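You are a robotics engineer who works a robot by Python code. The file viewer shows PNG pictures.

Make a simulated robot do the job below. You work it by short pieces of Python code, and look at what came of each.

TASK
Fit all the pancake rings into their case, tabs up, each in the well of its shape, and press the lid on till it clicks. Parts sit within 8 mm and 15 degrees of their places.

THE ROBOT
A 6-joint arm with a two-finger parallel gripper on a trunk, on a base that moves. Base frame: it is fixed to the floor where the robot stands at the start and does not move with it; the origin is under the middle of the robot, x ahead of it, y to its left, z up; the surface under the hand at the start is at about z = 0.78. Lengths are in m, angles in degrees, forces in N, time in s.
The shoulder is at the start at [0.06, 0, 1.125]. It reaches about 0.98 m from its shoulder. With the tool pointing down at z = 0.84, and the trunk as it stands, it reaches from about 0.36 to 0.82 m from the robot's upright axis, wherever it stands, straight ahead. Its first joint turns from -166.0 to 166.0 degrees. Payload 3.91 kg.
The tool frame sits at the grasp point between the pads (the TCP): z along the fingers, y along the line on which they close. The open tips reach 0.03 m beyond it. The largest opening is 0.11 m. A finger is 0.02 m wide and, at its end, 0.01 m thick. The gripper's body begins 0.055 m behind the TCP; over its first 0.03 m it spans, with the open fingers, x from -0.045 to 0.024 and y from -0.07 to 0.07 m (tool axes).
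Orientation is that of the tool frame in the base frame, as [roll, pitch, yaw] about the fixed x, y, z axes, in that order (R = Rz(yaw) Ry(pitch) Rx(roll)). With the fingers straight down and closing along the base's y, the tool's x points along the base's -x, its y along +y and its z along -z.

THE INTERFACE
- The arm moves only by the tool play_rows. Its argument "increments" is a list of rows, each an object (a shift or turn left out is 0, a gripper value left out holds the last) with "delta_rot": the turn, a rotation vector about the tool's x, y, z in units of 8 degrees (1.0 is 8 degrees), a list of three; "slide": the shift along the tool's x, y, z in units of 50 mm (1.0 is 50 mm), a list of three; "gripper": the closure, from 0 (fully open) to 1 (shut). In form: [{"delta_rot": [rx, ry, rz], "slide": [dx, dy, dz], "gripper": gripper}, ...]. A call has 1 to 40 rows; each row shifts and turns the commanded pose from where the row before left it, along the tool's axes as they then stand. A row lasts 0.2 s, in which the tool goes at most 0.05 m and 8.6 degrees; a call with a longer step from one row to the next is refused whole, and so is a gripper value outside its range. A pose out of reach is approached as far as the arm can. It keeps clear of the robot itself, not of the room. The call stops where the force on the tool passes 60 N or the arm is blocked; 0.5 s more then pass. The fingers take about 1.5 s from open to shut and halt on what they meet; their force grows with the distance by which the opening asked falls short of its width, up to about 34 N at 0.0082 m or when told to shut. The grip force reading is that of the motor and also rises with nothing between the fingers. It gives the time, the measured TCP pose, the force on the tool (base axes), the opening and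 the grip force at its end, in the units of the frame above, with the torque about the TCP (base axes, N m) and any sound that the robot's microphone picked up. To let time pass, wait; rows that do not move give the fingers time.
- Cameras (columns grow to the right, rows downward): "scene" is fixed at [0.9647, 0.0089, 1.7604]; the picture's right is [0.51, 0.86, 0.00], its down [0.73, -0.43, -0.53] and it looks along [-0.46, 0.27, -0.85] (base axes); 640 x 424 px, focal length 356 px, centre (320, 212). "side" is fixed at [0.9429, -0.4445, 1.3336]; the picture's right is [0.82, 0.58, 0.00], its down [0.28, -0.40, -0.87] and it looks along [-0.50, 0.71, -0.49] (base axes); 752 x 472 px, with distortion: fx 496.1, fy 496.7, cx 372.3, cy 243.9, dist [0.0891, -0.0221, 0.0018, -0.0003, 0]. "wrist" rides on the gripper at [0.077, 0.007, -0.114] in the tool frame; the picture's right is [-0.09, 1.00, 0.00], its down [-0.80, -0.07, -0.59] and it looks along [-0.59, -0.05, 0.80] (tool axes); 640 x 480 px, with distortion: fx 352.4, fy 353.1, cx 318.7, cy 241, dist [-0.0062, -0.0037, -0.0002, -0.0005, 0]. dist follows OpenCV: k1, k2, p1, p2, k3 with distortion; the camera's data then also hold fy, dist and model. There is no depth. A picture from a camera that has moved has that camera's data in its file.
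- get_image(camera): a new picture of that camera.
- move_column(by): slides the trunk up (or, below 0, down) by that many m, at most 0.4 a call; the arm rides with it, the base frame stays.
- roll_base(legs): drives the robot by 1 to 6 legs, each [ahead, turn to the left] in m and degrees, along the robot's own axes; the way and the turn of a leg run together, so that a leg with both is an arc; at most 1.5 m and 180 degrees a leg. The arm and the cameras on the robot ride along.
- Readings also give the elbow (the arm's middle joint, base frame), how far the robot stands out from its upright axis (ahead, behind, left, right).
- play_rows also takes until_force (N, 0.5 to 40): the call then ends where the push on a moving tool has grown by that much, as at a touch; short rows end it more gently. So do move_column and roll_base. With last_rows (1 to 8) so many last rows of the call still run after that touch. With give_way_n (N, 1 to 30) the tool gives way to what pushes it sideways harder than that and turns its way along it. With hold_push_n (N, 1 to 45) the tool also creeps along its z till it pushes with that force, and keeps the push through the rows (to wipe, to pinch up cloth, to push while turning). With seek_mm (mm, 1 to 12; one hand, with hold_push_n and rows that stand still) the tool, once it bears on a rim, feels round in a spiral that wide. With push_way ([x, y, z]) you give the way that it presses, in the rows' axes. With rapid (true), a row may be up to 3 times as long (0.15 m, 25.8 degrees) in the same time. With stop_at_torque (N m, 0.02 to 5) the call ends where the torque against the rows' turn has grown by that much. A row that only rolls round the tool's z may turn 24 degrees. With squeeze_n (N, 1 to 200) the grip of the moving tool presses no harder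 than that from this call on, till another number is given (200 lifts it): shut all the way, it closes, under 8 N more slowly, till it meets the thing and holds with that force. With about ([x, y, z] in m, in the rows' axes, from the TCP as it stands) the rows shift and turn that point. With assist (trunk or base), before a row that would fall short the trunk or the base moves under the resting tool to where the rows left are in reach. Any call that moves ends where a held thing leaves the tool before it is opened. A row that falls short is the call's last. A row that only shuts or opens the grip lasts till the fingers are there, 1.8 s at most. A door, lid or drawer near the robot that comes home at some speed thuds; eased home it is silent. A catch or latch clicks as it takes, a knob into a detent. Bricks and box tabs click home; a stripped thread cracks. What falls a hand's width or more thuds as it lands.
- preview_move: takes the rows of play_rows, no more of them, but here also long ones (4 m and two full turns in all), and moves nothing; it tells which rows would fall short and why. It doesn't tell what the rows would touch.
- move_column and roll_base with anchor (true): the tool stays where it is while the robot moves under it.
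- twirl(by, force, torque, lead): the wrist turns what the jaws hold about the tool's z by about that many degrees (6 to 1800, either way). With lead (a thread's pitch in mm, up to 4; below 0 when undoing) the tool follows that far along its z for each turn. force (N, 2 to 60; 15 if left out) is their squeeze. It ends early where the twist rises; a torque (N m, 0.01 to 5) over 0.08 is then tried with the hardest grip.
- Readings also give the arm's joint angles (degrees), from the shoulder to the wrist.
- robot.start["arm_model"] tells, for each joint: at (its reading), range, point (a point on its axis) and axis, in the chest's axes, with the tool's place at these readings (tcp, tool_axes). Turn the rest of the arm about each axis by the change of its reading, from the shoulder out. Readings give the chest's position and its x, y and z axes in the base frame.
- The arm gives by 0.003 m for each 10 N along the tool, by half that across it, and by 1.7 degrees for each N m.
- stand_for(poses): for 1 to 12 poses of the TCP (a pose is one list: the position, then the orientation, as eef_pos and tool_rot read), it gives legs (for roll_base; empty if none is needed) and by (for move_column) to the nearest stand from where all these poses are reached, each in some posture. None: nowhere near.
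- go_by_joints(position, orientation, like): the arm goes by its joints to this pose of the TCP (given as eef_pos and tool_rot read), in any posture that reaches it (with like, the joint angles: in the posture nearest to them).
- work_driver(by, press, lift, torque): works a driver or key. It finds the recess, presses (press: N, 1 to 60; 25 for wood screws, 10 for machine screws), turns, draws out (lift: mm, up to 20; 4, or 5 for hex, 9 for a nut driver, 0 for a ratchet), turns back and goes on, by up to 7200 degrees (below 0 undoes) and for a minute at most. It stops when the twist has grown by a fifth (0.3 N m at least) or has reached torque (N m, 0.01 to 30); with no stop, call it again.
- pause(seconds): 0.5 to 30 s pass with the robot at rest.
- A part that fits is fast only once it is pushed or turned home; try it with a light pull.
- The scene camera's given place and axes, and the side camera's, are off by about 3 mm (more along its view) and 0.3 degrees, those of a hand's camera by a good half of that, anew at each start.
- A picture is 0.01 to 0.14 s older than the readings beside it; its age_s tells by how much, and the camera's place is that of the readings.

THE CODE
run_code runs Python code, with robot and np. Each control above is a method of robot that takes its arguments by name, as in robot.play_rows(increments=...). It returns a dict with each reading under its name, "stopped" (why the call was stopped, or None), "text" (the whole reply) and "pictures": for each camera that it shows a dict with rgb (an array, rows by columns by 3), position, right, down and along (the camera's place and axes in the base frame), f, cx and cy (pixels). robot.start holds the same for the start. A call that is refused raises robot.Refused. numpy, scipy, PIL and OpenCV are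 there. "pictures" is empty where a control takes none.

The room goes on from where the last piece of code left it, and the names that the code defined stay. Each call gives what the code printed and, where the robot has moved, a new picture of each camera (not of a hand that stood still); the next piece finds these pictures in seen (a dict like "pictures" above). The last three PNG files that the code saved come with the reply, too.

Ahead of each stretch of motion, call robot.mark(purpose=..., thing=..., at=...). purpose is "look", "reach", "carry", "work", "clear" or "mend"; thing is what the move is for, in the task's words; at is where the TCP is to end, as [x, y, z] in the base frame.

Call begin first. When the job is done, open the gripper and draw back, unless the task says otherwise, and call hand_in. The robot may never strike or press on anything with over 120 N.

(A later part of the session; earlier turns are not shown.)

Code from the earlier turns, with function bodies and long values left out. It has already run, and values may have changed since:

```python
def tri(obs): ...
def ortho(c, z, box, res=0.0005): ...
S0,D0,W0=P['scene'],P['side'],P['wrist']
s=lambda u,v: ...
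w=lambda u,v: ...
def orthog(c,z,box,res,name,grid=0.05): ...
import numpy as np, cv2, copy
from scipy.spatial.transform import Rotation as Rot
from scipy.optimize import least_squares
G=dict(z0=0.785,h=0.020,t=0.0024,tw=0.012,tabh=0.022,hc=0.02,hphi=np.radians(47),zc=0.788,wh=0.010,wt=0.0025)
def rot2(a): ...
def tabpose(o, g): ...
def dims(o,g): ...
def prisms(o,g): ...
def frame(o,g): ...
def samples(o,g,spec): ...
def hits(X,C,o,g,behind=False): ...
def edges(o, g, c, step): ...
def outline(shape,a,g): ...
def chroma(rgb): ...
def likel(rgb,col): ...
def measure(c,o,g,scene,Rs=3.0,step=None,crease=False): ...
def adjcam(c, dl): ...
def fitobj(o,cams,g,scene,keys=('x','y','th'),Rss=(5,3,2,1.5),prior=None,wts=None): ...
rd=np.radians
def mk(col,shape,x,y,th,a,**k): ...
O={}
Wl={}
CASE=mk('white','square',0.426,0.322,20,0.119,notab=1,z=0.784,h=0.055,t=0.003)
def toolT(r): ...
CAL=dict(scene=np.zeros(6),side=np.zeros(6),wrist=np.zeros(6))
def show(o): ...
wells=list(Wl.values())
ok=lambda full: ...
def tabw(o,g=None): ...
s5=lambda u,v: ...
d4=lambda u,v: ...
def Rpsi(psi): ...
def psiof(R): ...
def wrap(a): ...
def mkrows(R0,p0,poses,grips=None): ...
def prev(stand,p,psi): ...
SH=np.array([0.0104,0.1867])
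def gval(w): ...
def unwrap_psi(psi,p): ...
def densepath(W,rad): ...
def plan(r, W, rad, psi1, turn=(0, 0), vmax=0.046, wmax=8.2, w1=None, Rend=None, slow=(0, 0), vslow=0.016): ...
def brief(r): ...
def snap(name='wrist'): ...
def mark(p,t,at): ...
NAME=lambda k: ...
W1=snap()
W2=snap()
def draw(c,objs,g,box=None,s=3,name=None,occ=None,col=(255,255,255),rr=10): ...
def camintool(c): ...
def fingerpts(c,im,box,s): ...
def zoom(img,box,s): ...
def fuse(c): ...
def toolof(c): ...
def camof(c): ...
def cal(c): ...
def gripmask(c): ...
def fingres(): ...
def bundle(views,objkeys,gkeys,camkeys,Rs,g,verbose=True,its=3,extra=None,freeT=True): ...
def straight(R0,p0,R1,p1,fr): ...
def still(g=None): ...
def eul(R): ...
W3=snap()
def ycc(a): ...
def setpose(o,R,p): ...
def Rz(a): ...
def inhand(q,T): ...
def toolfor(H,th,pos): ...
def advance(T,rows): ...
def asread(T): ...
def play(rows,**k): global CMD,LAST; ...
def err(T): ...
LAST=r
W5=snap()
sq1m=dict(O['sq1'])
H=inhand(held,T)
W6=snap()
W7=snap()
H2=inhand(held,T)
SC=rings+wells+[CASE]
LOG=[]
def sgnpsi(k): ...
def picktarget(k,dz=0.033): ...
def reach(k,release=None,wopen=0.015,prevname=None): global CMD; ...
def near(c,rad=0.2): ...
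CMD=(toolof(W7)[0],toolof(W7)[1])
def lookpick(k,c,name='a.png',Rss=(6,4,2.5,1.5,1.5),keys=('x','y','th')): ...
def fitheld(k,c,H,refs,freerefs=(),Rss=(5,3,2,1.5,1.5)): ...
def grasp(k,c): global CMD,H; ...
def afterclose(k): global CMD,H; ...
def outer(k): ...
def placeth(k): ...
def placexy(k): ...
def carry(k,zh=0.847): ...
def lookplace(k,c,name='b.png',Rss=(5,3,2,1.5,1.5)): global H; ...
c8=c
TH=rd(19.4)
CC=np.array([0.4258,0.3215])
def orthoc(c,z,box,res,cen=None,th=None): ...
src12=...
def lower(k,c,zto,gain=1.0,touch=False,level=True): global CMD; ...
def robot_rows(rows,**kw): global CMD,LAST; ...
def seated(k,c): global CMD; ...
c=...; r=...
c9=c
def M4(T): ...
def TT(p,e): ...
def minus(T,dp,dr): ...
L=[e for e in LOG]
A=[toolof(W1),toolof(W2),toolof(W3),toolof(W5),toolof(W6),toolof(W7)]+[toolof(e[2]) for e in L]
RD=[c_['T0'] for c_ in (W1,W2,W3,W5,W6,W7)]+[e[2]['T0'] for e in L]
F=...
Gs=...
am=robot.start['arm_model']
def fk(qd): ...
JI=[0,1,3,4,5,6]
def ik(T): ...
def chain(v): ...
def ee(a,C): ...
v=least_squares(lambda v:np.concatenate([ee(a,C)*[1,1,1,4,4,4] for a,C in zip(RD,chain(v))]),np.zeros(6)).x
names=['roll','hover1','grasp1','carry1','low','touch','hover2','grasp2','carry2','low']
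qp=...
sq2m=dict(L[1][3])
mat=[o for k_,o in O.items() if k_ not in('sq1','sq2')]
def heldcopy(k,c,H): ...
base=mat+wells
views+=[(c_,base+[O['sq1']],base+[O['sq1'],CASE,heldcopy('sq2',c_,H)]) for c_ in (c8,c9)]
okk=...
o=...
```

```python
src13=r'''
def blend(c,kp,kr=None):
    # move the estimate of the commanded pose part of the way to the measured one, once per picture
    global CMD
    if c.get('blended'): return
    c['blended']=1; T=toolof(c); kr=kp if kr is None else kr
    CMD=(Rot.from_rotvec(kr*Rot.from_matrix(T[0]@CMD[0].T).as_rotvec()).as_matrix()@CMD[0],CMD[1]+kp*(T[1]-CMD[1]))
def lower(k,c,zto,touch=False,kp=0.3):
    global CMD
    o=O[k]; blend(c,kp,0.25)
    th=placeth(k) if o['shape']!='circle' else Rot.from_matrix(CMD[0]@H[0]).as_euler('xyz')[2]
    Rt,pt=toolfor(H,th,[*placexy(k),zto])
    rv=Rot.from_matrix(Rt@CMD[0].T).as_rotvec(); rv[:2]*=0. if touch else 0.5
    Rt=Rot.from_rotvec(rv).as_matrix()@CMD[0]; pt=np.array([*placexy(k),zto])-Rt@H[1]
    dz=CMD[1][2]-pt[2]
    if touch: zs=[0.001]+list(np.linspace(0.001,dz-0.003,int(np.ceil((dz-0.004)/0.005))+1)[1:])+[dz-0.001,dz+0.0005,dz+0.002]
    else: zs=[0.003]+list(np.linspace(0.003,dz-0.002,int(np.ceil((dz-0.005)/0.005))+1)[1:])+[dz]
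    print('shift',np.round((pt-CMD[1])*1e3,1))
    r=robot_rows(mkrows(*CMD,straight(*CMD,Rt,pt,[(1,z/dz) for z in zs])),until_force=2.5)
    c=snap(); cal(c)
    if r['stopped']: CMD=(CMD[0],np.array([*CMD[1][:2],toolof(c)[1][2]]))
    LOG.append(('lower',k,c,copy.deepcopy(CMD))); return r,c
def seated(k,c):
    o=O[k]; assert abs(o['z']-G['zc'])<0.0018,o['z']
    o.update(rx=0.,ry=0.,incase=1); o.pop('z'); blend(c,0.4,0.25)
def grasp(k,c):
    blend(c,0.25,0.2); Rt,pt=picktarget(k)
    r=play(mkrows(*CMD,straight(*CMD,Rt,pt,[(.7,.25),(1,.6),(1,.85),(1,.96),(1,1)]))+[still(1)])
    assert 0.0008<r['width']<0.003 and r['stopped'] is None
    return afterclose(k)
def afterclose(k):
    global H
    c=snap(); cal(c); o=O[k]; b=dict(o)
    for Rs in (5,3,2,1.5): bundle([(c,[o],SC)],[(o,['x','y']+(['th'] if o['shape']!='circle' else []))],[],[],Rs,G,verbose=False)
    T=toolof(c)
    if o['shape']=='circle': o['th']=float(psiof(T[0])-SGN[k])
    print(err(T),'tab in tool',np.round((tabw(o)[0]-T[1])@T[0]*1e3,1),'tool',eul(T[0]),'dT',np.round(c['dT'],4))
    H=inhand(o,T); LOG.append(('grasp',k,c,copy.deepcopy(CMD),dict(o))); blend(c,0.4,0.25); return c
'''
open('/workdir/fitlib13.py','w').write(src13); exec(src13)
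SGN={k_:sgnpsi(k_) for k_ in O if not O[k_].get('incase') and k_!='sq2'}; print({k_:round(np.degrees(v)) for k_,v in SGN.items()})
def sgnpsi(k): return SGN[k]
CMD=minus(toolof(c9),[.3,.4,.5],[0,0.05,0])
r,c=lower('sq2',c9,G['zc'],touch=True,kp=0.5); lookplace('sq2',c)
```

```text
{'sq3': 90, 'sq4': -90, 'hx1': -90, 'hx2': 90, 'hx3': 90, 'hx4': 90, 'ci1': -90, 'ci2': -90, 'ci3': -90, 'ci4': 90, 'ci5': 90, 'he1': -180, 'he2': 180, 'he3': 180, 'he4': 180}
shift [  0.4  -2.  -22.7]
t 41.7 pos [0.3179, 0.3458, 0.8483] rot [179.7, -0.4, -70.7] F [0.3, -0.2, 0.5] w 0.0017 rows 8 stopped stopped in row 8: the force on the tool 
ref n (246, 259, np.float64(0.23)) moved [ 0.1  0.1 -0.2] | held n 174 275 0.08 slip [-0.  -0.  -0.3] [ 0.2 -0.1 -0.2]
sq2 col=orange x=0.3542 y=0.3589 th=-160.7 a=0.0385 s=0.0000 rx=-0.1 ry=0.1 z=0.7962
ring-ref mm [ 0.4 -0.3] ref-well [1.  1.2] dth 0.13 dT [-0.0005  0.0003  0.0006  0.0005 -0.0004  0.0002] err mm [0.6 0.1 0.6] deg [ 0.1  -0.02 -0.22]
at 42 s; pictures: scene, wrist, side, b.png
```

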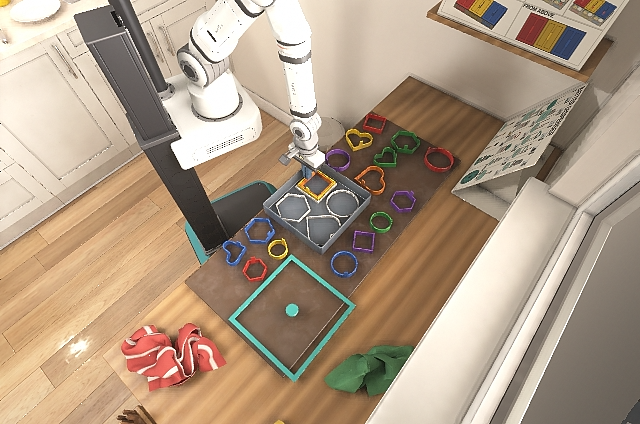

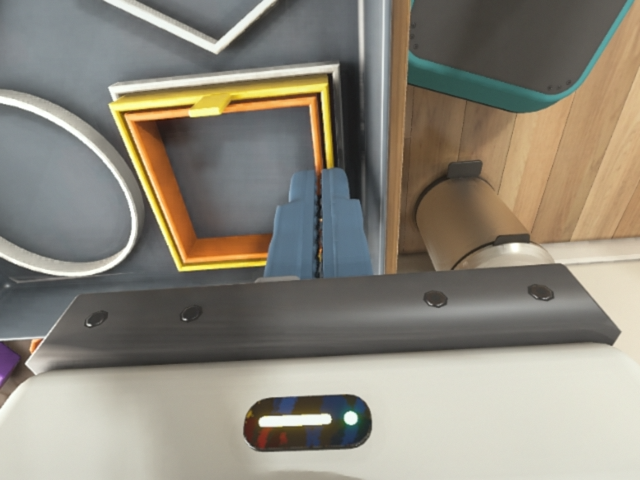

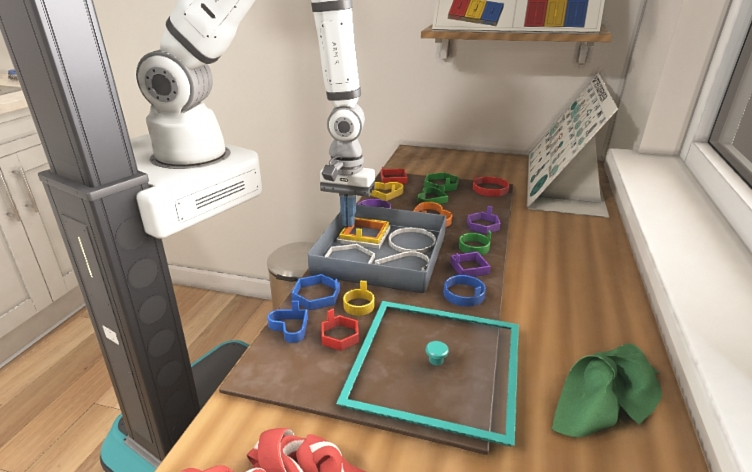

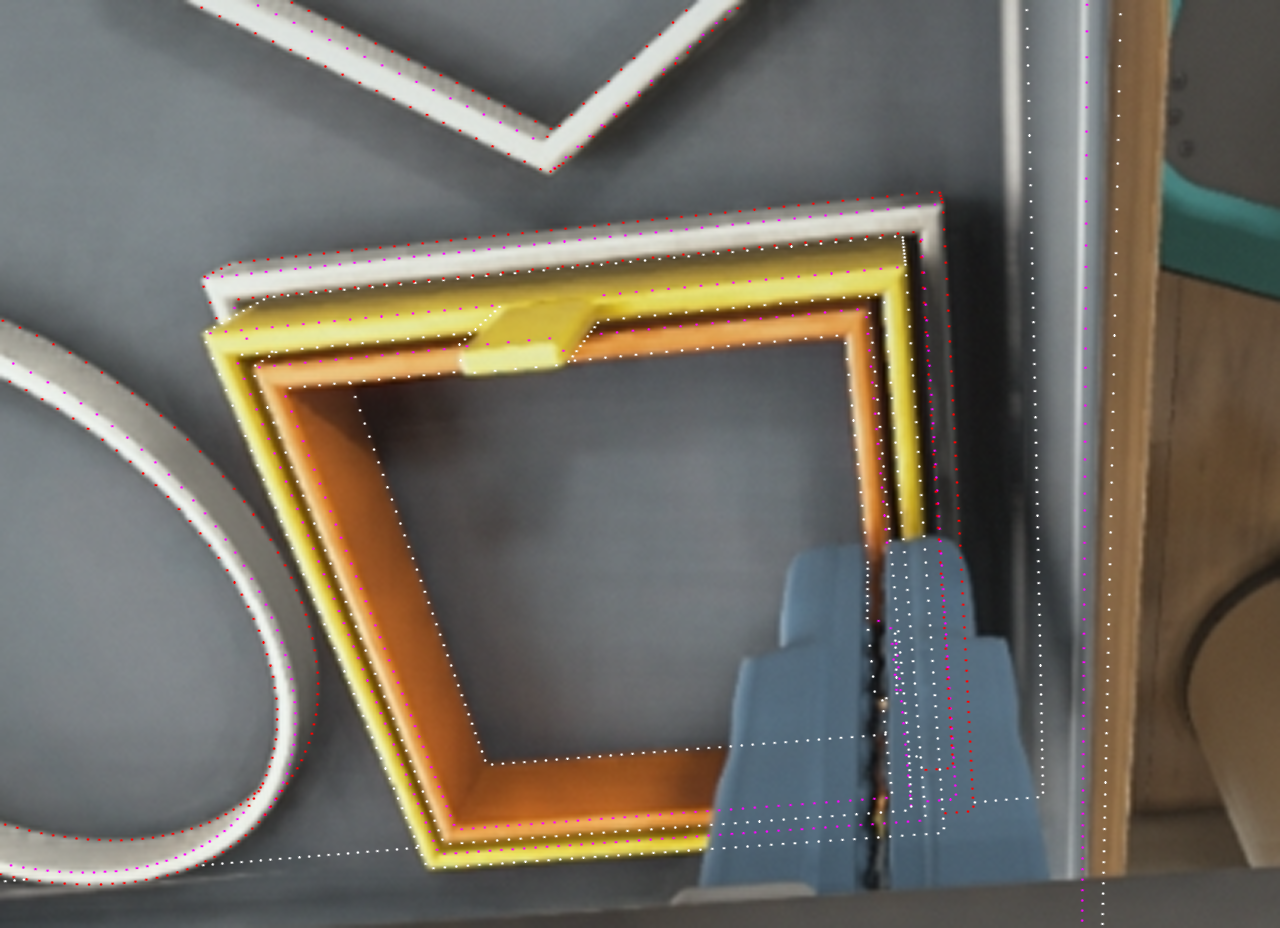

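```python
seated('sq2',c)
c=reach('sq3',release=0.008,prevname=NAME('sq2')); lookpick('sq3',c)
```

```text
t 42.2 pos [0.3178, 0.3458, 0.8481] rot [179.8, -0.4, -70.2] F [-0.1, 1.0, -0.1] w 0.0071 gf 0.0 stopped None J7 -78.9 []
t 45.1 pos [0.187, 0.6719, 0.8769] rot [-179.8, -0.1, -51.0] F [0.0, -0.5, -0.2] w 0.0152 gf 0.2 stopped None J7 -58.4 []
err mm [-2.2 -0.1  1.1] deg [ 0.11 -0.25  0.18]
fit n 391 / 391 med 0.13 neighbours 0
sq3 col=red x=0.2150 y=0.6933 th=218.4 a=0.0335 s=0.0000 moved [-0.1 -0.4 -0.4] dT [ 0.     -0.      0.0003  0.0001 -0.0001  0.    ]
tab in tool [ 1.1 -1.1 68. ] yaw err -0.6 tool [-179.72   -0.06  -51.02]
at 45 s; pictures: scene, wrist, side, a.png
```

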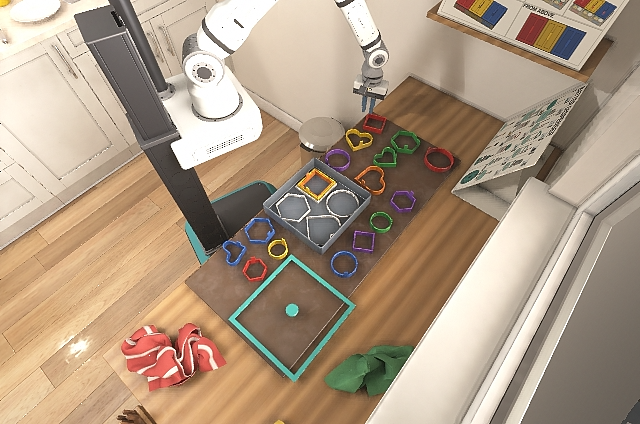

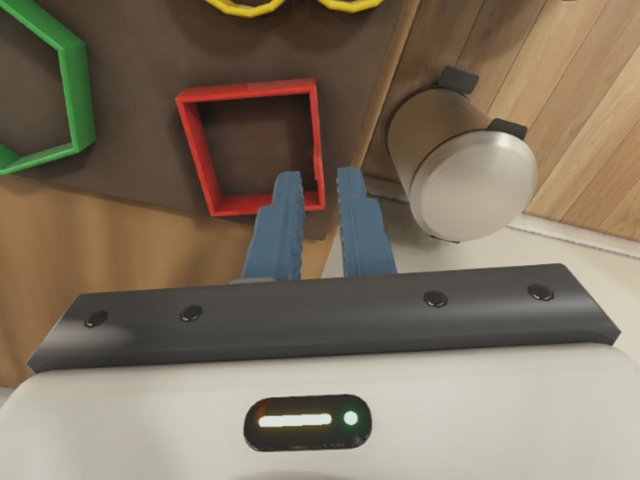

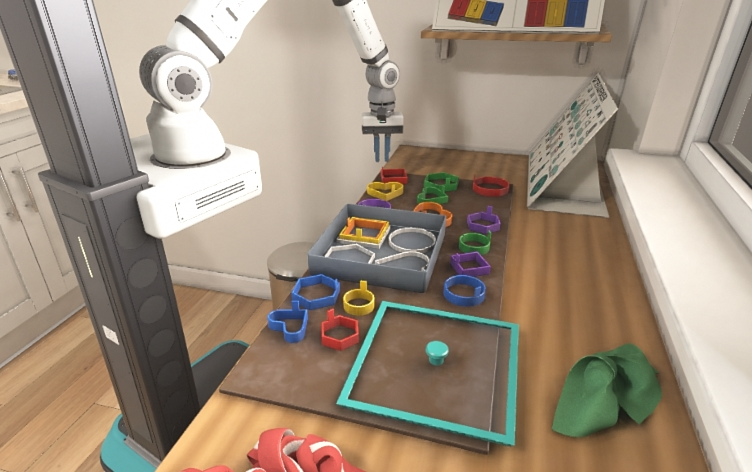

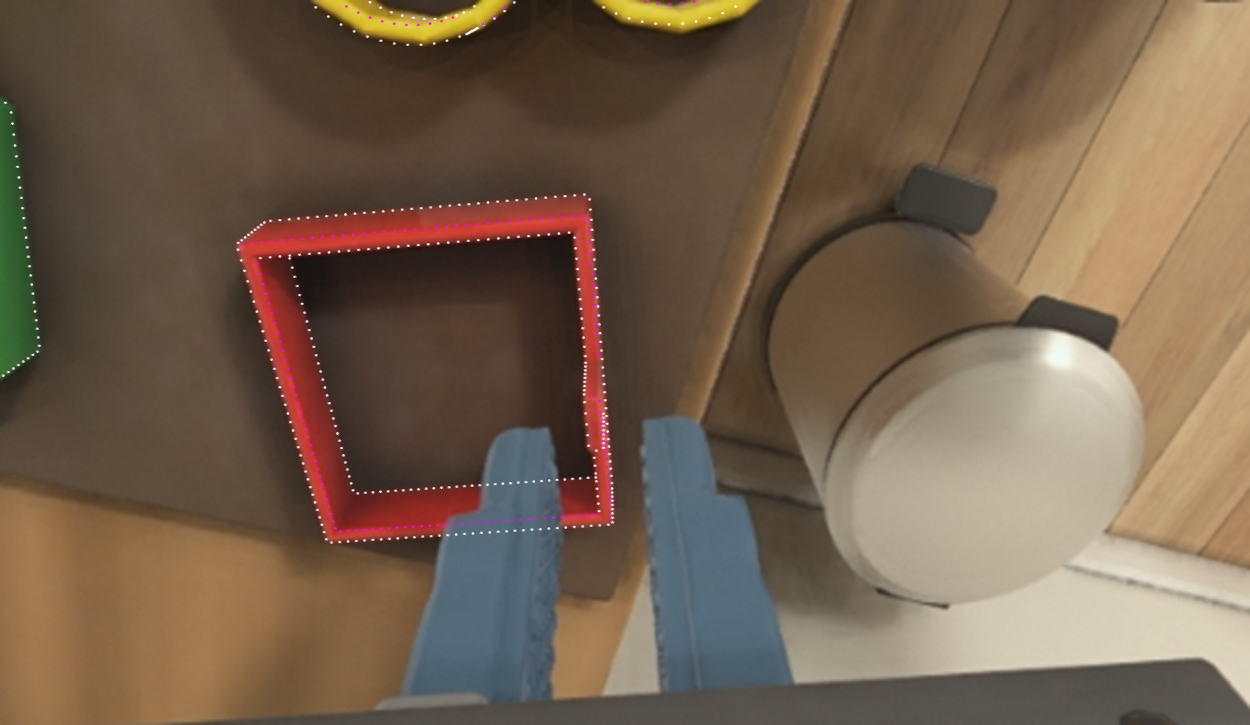

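```python
def offby(k): o=O[k]; return float(np.linalg.norm(placexy(k)-[o['x'],o['y']]))
def putin(k,c,zmid=None):
    first=k[2]=='1'; zmid=zmid or (G['zc']+G['wh']+0.004 if first else G['zc']+G['h']+0.004)
    lookplace(k,c,None); assert offby(k)<0.005
    r,c=lower(k,c,zmid); lookplace(k,c,'a.png')
    if r['stopped'] or offby(k)>0.0025: print('HALT'); return c
    r,c=lower(k,c,G['zc'],touch=True,kp=0.5); lookplace(k,c); return c
c=grasp('sq3',c); c=carry('sq3'); c=putin('sq3',c)
```

```text
t 46.8 pos [0.1875, 0.6723, 0.8443] rot [-179.9, -0.1, -51.5] F [0.2, -1.0, -0.8] w 0.0014 gf 34.1 stopped None J7 -57.9 []
err mm [-1.2  0.4  2.7] deg [ 0.08 -0.22  0.13] tab in tool [ 1.   0.2 35.7] tool [-179.78   -0.07  -51.52] dT [ 0.     -0.      0.0001  0.     -0.0001  0.    ]
t 50.8 pos [0.3444, 0.3899, 0.8992] rot [180.0, 0.0, -160.5] F [0.3, -0.6, -0.3] w 0.0013 gf 34.0 stopped None J7 11.6 []
err mm [ 0.1 -1.5 -2.5] deg [ 0.13 -0.03  0.17]
ref n (243, 302, np.float64(0.23)) moved [ 0.2 -0.1 -0. ] | held n 315 319 0.2 slip [ 0.  -0.2 -0.1] [ 0.2 -0.1 -0.1]
sq3 col=red x=0.3550 y=0.3574 th=109.6 a=0.0335 s=0.0000 rx=-0.2 ry=0.1 z=0.8447
ring-ref mm [ 0.6 -1.4] ref-well [1.6 0.8] dth 0.34 dT [ 0.0006  0.0002  0.0002 -0.     -0.0004  0.0007] err mm [ 0.8 -1.3 -2.3] deg [ 0.13 -0.05  0.21]
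shift [  0.    0.4 -27.5]
t 52.6 pos [0.3454, 0.3907, 0.8745] rot [180.0, 0.0, -161.0] F [0.8, -0.3, 0.0] w 0.0013 rows 7 stopped 
ref n (213, 230, np.float64(0.5)) moved [-0.3  0.   0.1] | held n 294 308 0.14 slip [-0.1  0.   0.1] [ 0. -0.  0.]
sq3 col=red x=0.3559 y=0.3593 th=109.1 a=0.0335 s=0.0000 rx=-0.2 ry=0.0 z=0.8192
ring-ref mm [1.7 0.6] ref-well [1.4 0.8] dth -0.28 dT [ 0.0002  0.0003 -0.0005  0.0003  0.0006 -0.0001] err mm [1.7 0.6 0.5] deg [ 0.1  -0.06 -0.17]
shift [ -1.2  -0.4 -23. ]
t 54.9 pos [0.3427, 0.3908, 0.85] rot [180.0, -0.1, -161.0] F [0.2, -0.7, 0.1] w 0.0013 rows 8 stopped stopped in row 8: the force on the tool 
ref n (163, 215, np.float64(0.41)) moved [ 1.8 -0.9 -0.3] | held n 202 212 0.26 slip [ 0.1 -0.1 -0.2] [ 0.2  0.1 -0. ]
sq3 col=red x=0.3532 y=0.3586 th=109.1 a=0.0335 s=0.0000 rx=0.0 ry=0.3 z=0.7961
ring-ref mm [-2.7  0.7] ref-well [ 3.1 -0.1] dth 0.02 dT [ 0.0004  0.0002  0.0005 -0.0011 -0.0006  0.0008] err mm [-0.5  0.1  0.5] deg [-0.02 -0.01 -0.27]
at 55 s; pictures: scene, wrist, side, a.png, b.png
```

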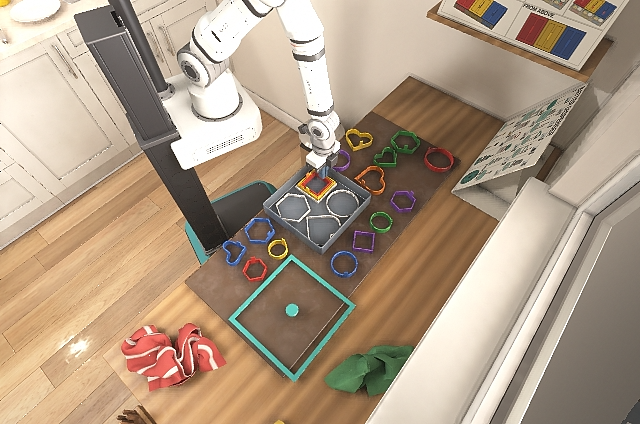

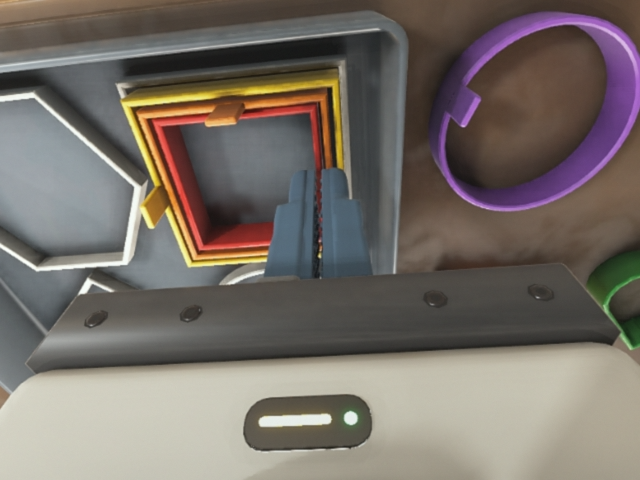

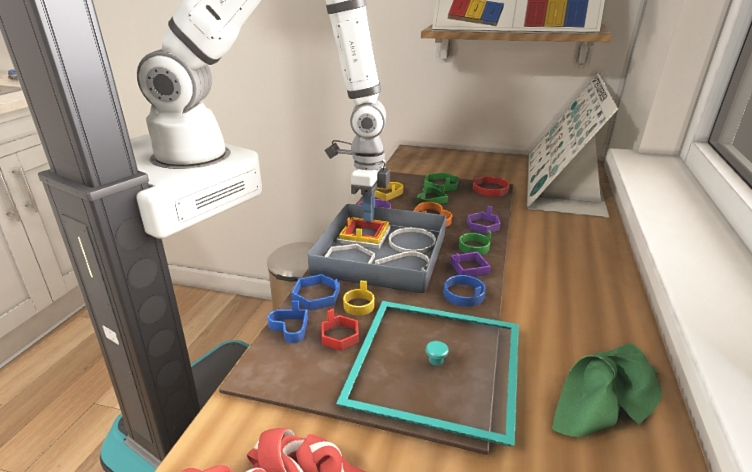

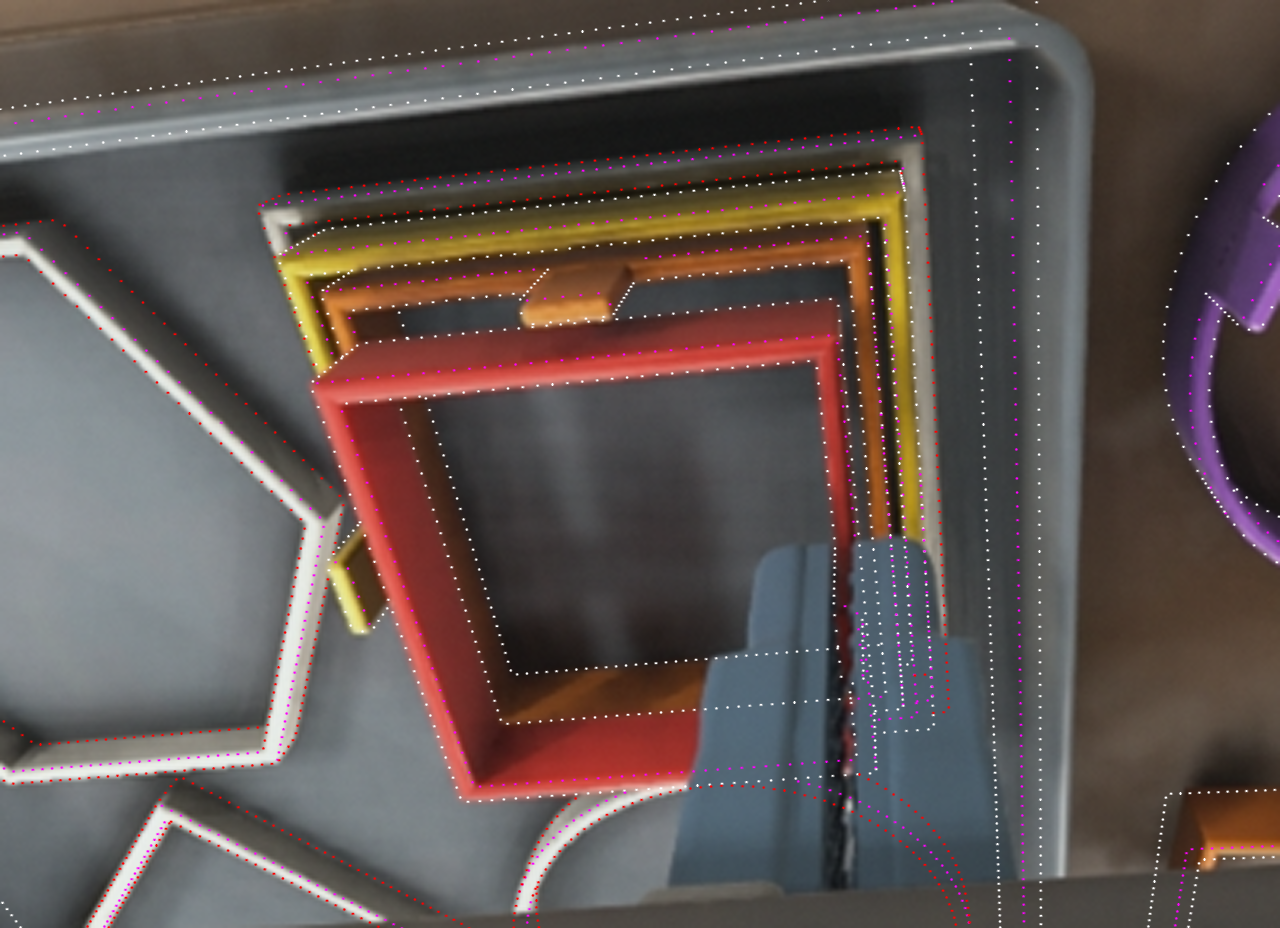

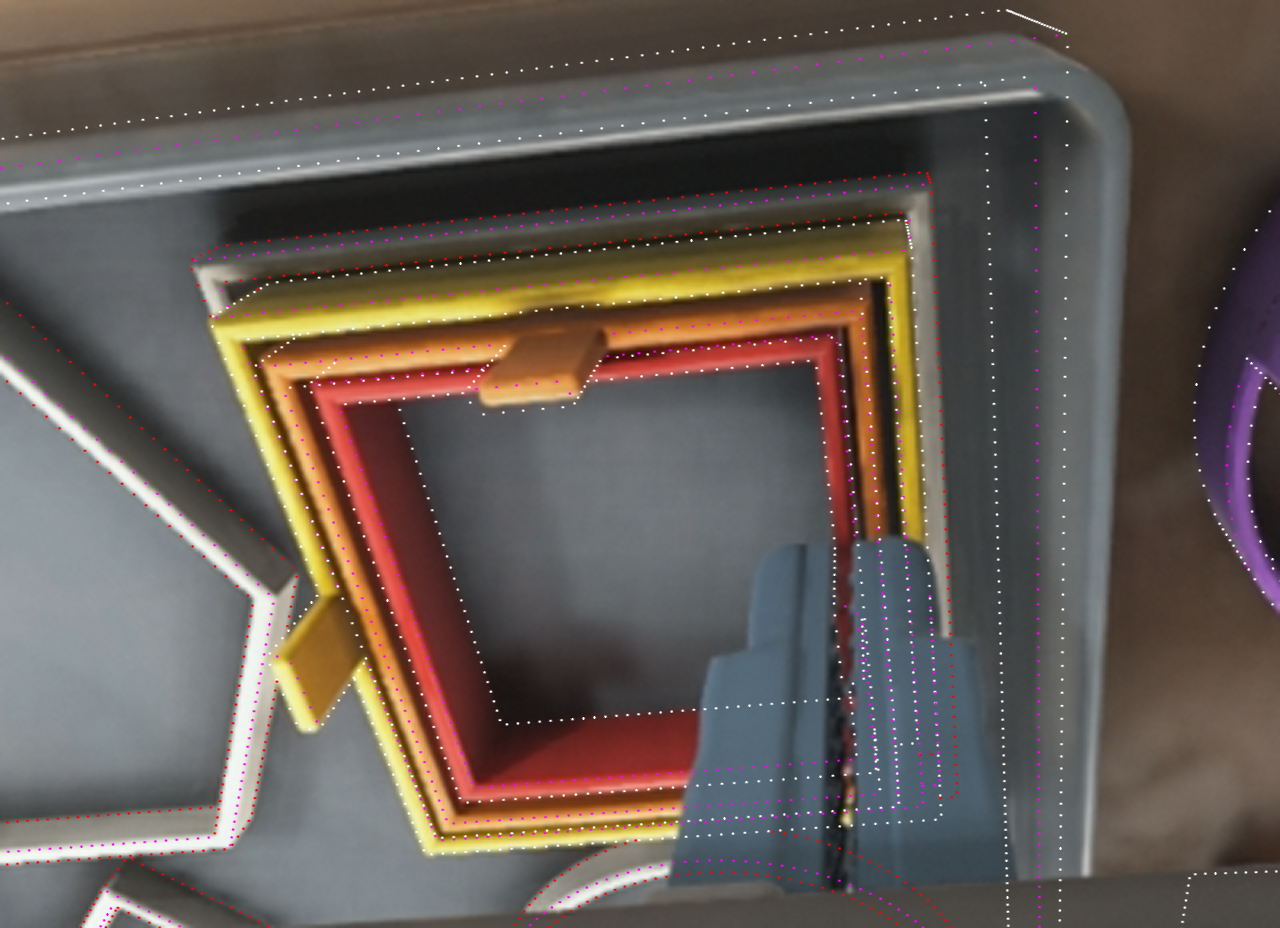

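```python
O['sq2'].update(x=0.3542,y=0.3587,th=rd(-160.7))
_outline=outline
def outline(shape,a,g):
    if shape=='rect': return np.array([[1,1],[-1,1],[-1,-1],[1,-1]])*[a,a+0.0045]
    return _outline(shape,a,g)
cc_=CC+rot2(TH)@[-0.001,0.0]
CASE.update(shape='rect',a=0.1178,x=cc_[0],y=cc_[1],th=rd(19.35),z=0.7906,h=0.0505)
s_=open('/workdir/fitlib11.py').read(); s_=s_[s_.index('def lookplace'):]
s_=s_.replace("def lookplace(k,c,name='b.png',Rss=(5,3,2,1.5,1.5)):","def lookplace(k,c,name='b.png',Rss=(5,3,2,1.5,1.5),free=False):").replace("[q for q in mine[-1:]]","mine[-1:] if free else []")
exec(s_)
def putin(k,c,zmid=None):
    first=k[2]=='1'; zmid=zmid or (G['zc']+G['wh']+0.004 if first else G['zc']+G['h']+0.004)
    lookplace(k,c,None,free=True); assert offby(k)<0.005
    r,c=lower(k,c,zmid,kp=0.35); lookplace(k,c,'a.png',Rss=(4,2.5,1.5,1.5))
    if r['stopped'] or offby(k)>0.0025: print('HALT'); return c
    r,c=lower(k,c,G['zc'],touch=True,kp=0.65); lookplace(k,c,Rss=(3,2,1.5)); return c
def pickok(k,c):
    R,p=toolof(c); d=(tabw(O[k])[0]-p)@R; m=measure(cal(c),O[k],G,SC,2)
    return abs(d[0])<0.006 and abs(d[1])<0.005 and np.median(np.abs(m['off']))<0.4 and len(m['w'])>0.8*m['nall']
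seated('sq3',c)
c=reach('sq4',release=0.009,prevname=NAME('sq3')); lookpick('sq4',c,'c.png')
assert pickok('sq4',c)
c=grasp('sq4',c); c=carry('sq4'); c=putin('sq4',c)
```

```text
t 55.4 pos [0.3427, 0.3908, 0.8498] rot [180.0, -0.1, -160.3] F [0.2, 1.2, 0.9] w 0.0091 gf 0.1 stopped None J7 11.9 []
t 58.2 pos [0.5891, 0.354, 0.8777] rot [-179.7, 0.1, 140.4] F [-0.3, 0.1, 0.0] w 0.0152 gf 0.1 stopped None J7 56.0 []
err mm [-0.5  1.2  2. ] deg [-0.32  0.16  0.23]
fit n 295 / 354 med 0.17 neighbours 0
sq4 col=purple x=0.6069 y=0.3759 th=230.3 a=0.0285 s=0.0000 moved [-0.6  0.9  0.1] dT [-0.      0.      0.0001  0.0001 -0.0001  0.    ]
tab in tool [-0.1  0.2 68.6] yaw err -0.1 tool [-179.66    0.08  140.37]
t 59.9 pos [0.5892, 0.3531, 0.8429] rot [179.8, 0.0, 140.5] F [0.1, -0.6, 0.6] w 0.0018 gf 33.4 stopped None J7 55.3 []
err mm [ 0.1 -1.1  0.4] deg [ 0.1  -0.06  0.21] tab in tool [ 0.3 -0.2 33.4] tool [179.88  -0.02 140.49] dT [-0.     -0.     -0.0001 -0.      0.     -0.    ]
t 64.8 pos [0.3794, 0.367, 0.8986] rot [-180.0, 0.0, -70.6] F [0.6, 0.3, -0.3] w 0.0017 gf 34.1 stopped None J7 -82.9 []
err mm [-0.5 -0.8 -0.7] deg [ 0.04 -0.17  0.08]
ref n (207, 253, np.float64(0.29)) moved [-0.3  0.1  0. ] | held n 284 284 0.19 slip [ 0.2  0.1 -0.2] [-0.2 -0.  -0.1]
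sq4 col=purple x=0.3533 y=0.3574 th=19.3 a=0.0285 s=0.0000 rx=0.0 ry=-0.0 z=0.8463
ring-ref mm [ 0.4 -1.3] ref-well [0.1 0.7] dth 0.19 dT [ 0.0006  0.     -0.0001  0.     -0.0002 -0.0003] err mm [ 0.1 -0.8 -0.8] deg [ 0.04 -0.18  0.06]
shift [ -0.3   0.5 -28. ]
t 66.6 pos [0.3786, 0.3702, 0.8711] rot [-179.9, -0.2, -70.7] F [-0.2, -0.6, -0.7] w 0.0017 rows 7 stopped 
ref n (164, 175, np.float64(0.21)) moved [0. 0. 0.] | held n 283 283 0.17 slip [-0.  -0.1 -0. ] [ 0.  -0.1 -0. ]
sq4 col=purple x=0.3518 y=0.3592 th=19.3 a=0.0285 s=0.0000 rx=0.0 ry=-0.0 z=0.8191
ring-ref mm [-1.2  0.5] ref-well [0.1 0.7] dth 0.13 dT [-0.0008 -0.0016 -0.0007 -0.0003  0.0005 -0.0002] err mm [-1.3  0.8  0.3] deg [-0.09 -0.11  0.1 ]
shift [  0.8  -0.6 -23. ]
t 68.9 pos [0.3806, 0.3687, 0.8479] rot [-179.9, -0.2, -70.7] F [0.4, 0.7, 1.4] w 0.0017 rows 8 stopped stopped in row 8: the force on the tool 
ref n (171, 174, np.float64(0.39)) moved [0. 0. 0.] | held n 205 213 0.28 slip [-0.1 -0.1  0.3] [-0.1  0.1  0.1]
sq4 col=purple x=0.3533 y=0.3587 th=19.2 a=0.0285 s=0.0000 rx=-0.0 ry=0.1 z=0.7959
ring-ref mm [ 0.3 -0. ] ref-well [0.1 0.7] dth 0.05 dT [-0.0006 -0.0007  0.0005  0.0004  0.0007  0.0001] err mm [0.3 0.2 0.5] deg [-0.05 -0.06  0.15]
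at 69 s; pictures: scene, wrist, side, c.png, a.png, b.png
```

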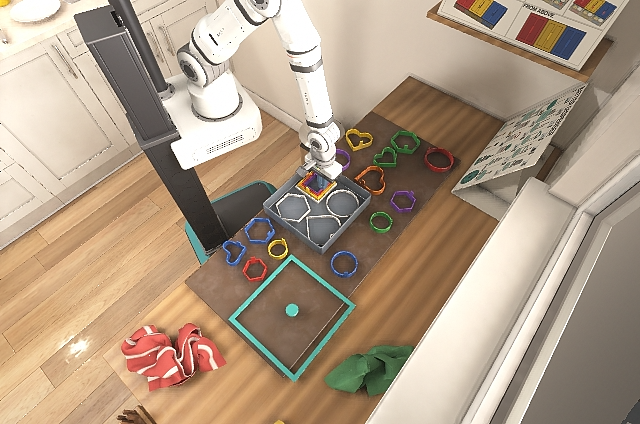

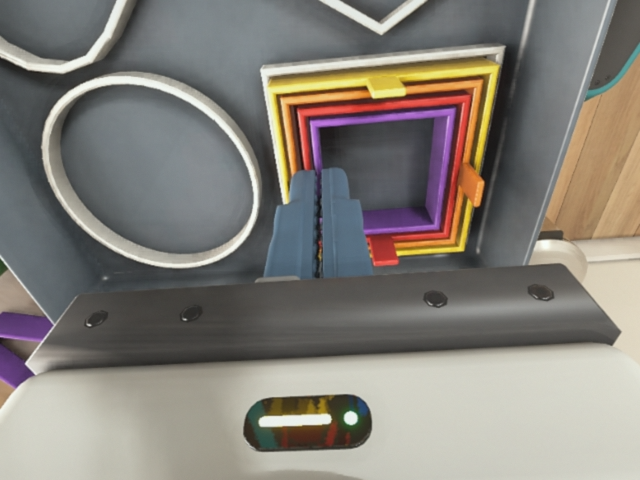

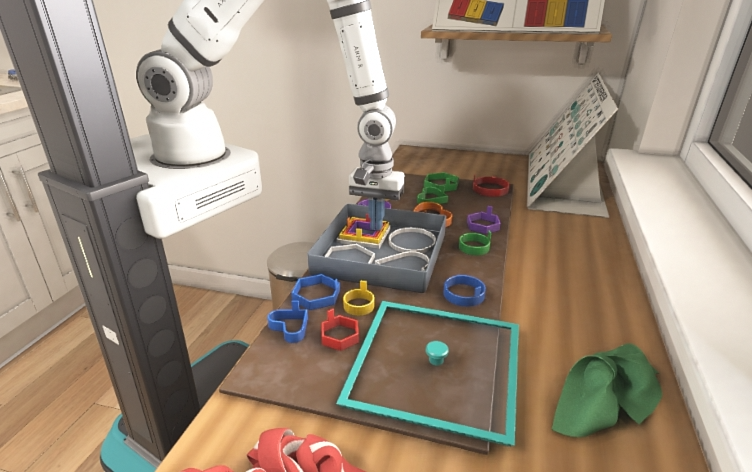

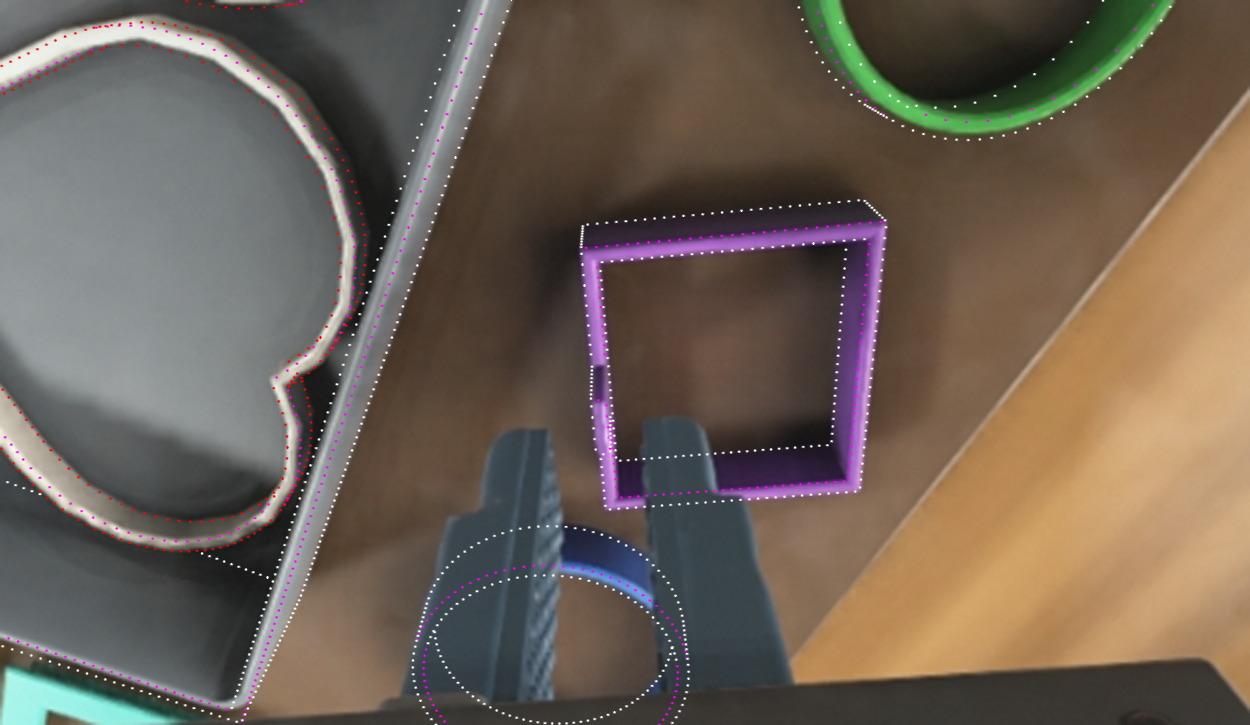

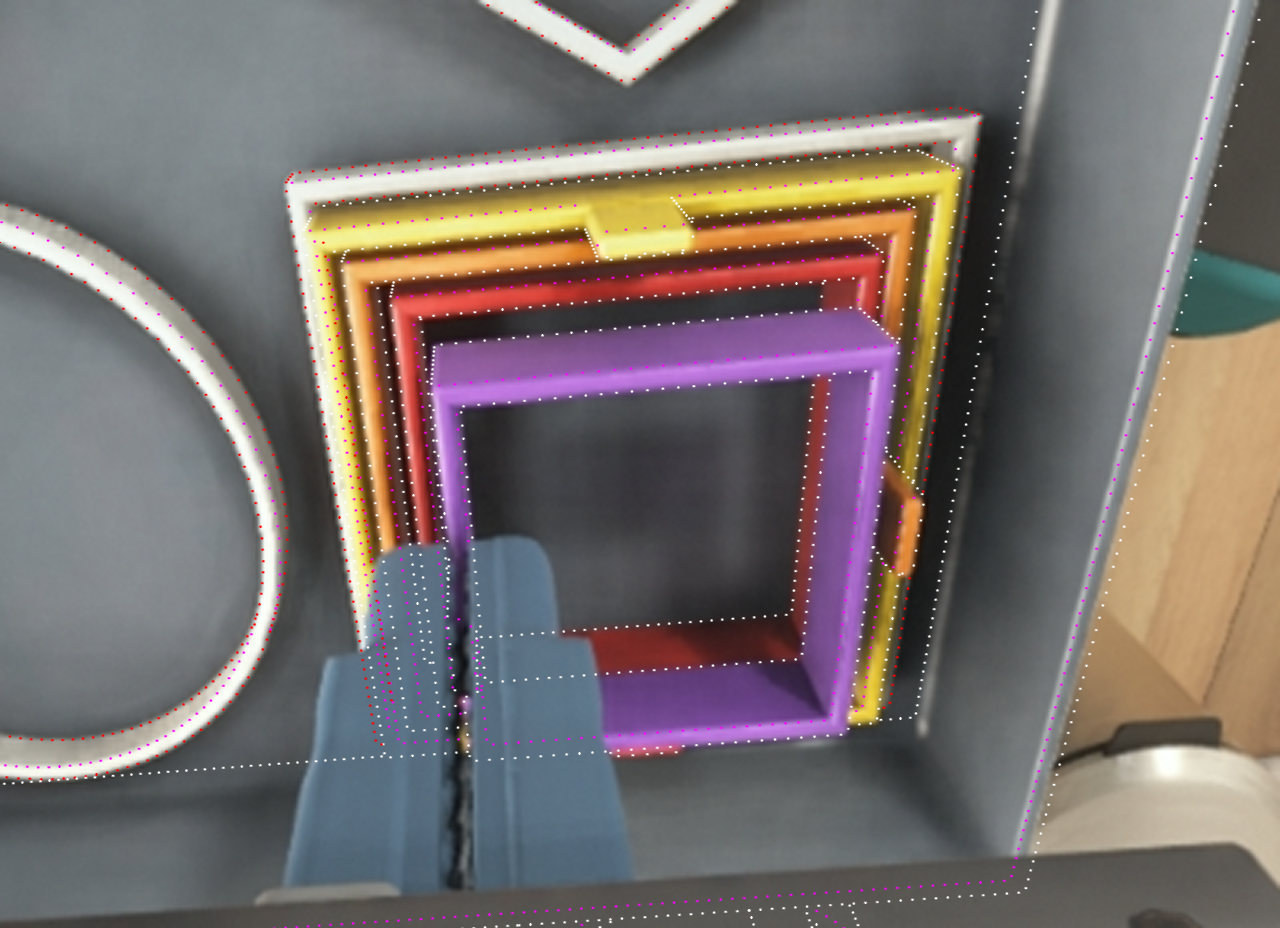

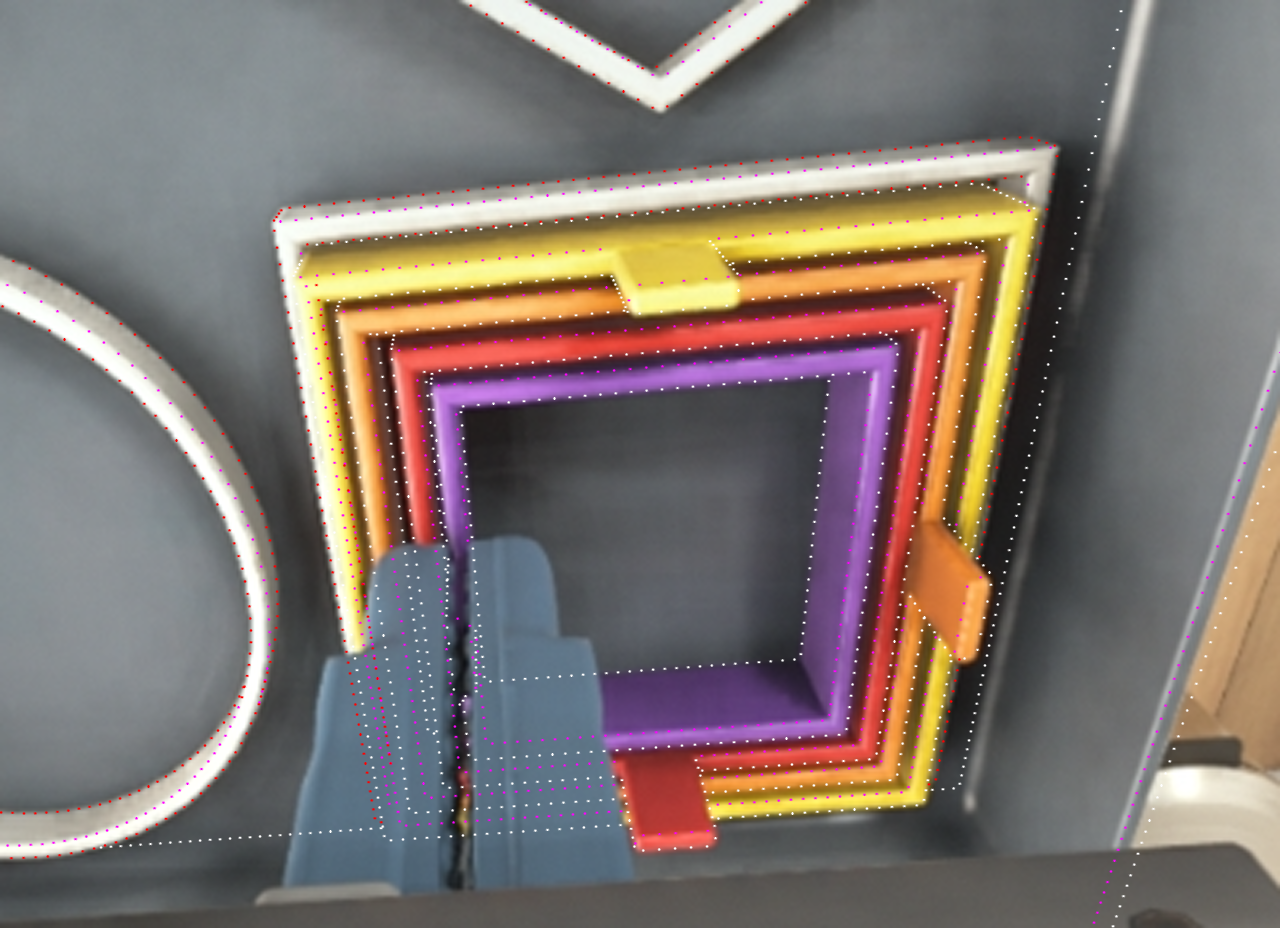

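```python
seated('sq4',c)
c=reach('hx1',release=0.009,prevname=NAME('sq4')); lookpick('hx1',c,'c.png')
assert pickok('hx1',c)
c=grasp('hx1',c); c=carry('hx1'); lookplace('hx1',c,None); assert offby('hx1')<0.005
r,c=lower('hx1',c,G['zc']+G['wh']+0.004,kp=0.35); lookplace('hx1',c,'a.png',Rss=(4,2.5,1.5,1.5))
```

```text
t 69.4 pos [0.3789, 0.367, 0.8482] rot [-179.9, -0.2, -70.7] F [0.4, 0.3, -0.2] w 0.0094 gf 0.0 stopped None J7 -82.7 []
t 72.4 pos [0.3819, 0.7062, 0.8759] rot [179.9, -0.4, -130.4] F [-1.2, 0.0, 0.1] w 0.0153 gf 0.1 stopped None J7 4.5 []
err mm [ 0.1 -0.6  0.8] deg [-0.22  0.33 -0.07]
fit n 442 / 444 med 0.15 neighbours 1
hx1 col=green x=0.3486 y=0.7349 th=-40.6 a=0.0435 s=0.0000 moved [-0.4 -0.4 -0.3] dT [ 0.      0.      0.0002 -0.0001  0.      0.    ]
tab in tool [-0.1  0.3 67.6] yaw err -0.3 tool [ 179.89   -0.39 -130.36]
t 74.1 pos [0.3812, 0.7081, 0.8418] rot [179.6, -0.1, -130.9] F [0.1, 0.6, 0.2] w 0.002 gf 34.3 stopped None J7 4.9 []
err mm [ 0.4  0.7 -0.7] deg [ 0.08  0.26 -0.28] tab in tool [ 0.3 -0.2 32.3] tool [ 179.75   -0.11 -130.9 ] dT [-0.     -0.     -0.0002 -0.0002 -0.0002 -0.    ]
t 77.8 pos [0.4233, 0.2214, 0.8976] rot [179.7, -0.1, -130.9] F [0.1, 0.9, -0.7] w 0.0019 gf 34.3 stopped None J7 -44.6 []
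err mm [-0.1 -0.3  0.1] deg [-0.05 -0.04 -0.19]
ref n (381, 413, np.float64(0.2)) moved [0. 0. 0.] | held n 388 388 0.2 slip [-0.1  0.1  0.1] [-0.4 -0.   0.1]
hx1 col=green x=0.3901 y=0.2512 th=-41.0 a=0.0435 s=0.0000 rx=0.0 ry=0.3 z=0.8466
ring-ref mm [-0.3  0.6] ref-well [0. 0.] dth -0.32 dT [-0.0004  0.0007 -0.0003 -0.0001 -0.0003  0.0001] err mm [-0.5  0.4 -0.2] deg [-0.05 -0.06 -0.18]
shift [  0.1  -0.1 -37.2]
t 80.2 pos [0.4247, 0.222, 0.8601] rot [179.7, -0.1, -130.3] F [-0.3, 0.2, 0.7] w 0.0019 rows 9 stopped 
ref n (299, 315, np.float64(0.18)) moved [0. 0. 0.] | held n 381 387 0.26 slip [-0.1 -0.1  0.1] [-0.1 -0.1 -0. ]
hx1 col=green x=0.3905 y=0.2504 th=-40.4 a=0.0435 s=0.0000 rx=0.1 ry=0.5 z=0.8088
ring-ref mm [ 0.1 -0.2] ref-well [0. 0.] dth 0.27 dT [-0.0009  0.0004  0.     -0.0001 -0.0002  0.0001] err mm [ 0.1 -0.2 -0.7] deg [0.14 0.13 0.22]
at 80 s; pictures: scene, wrist, side, c.png, a.png
```

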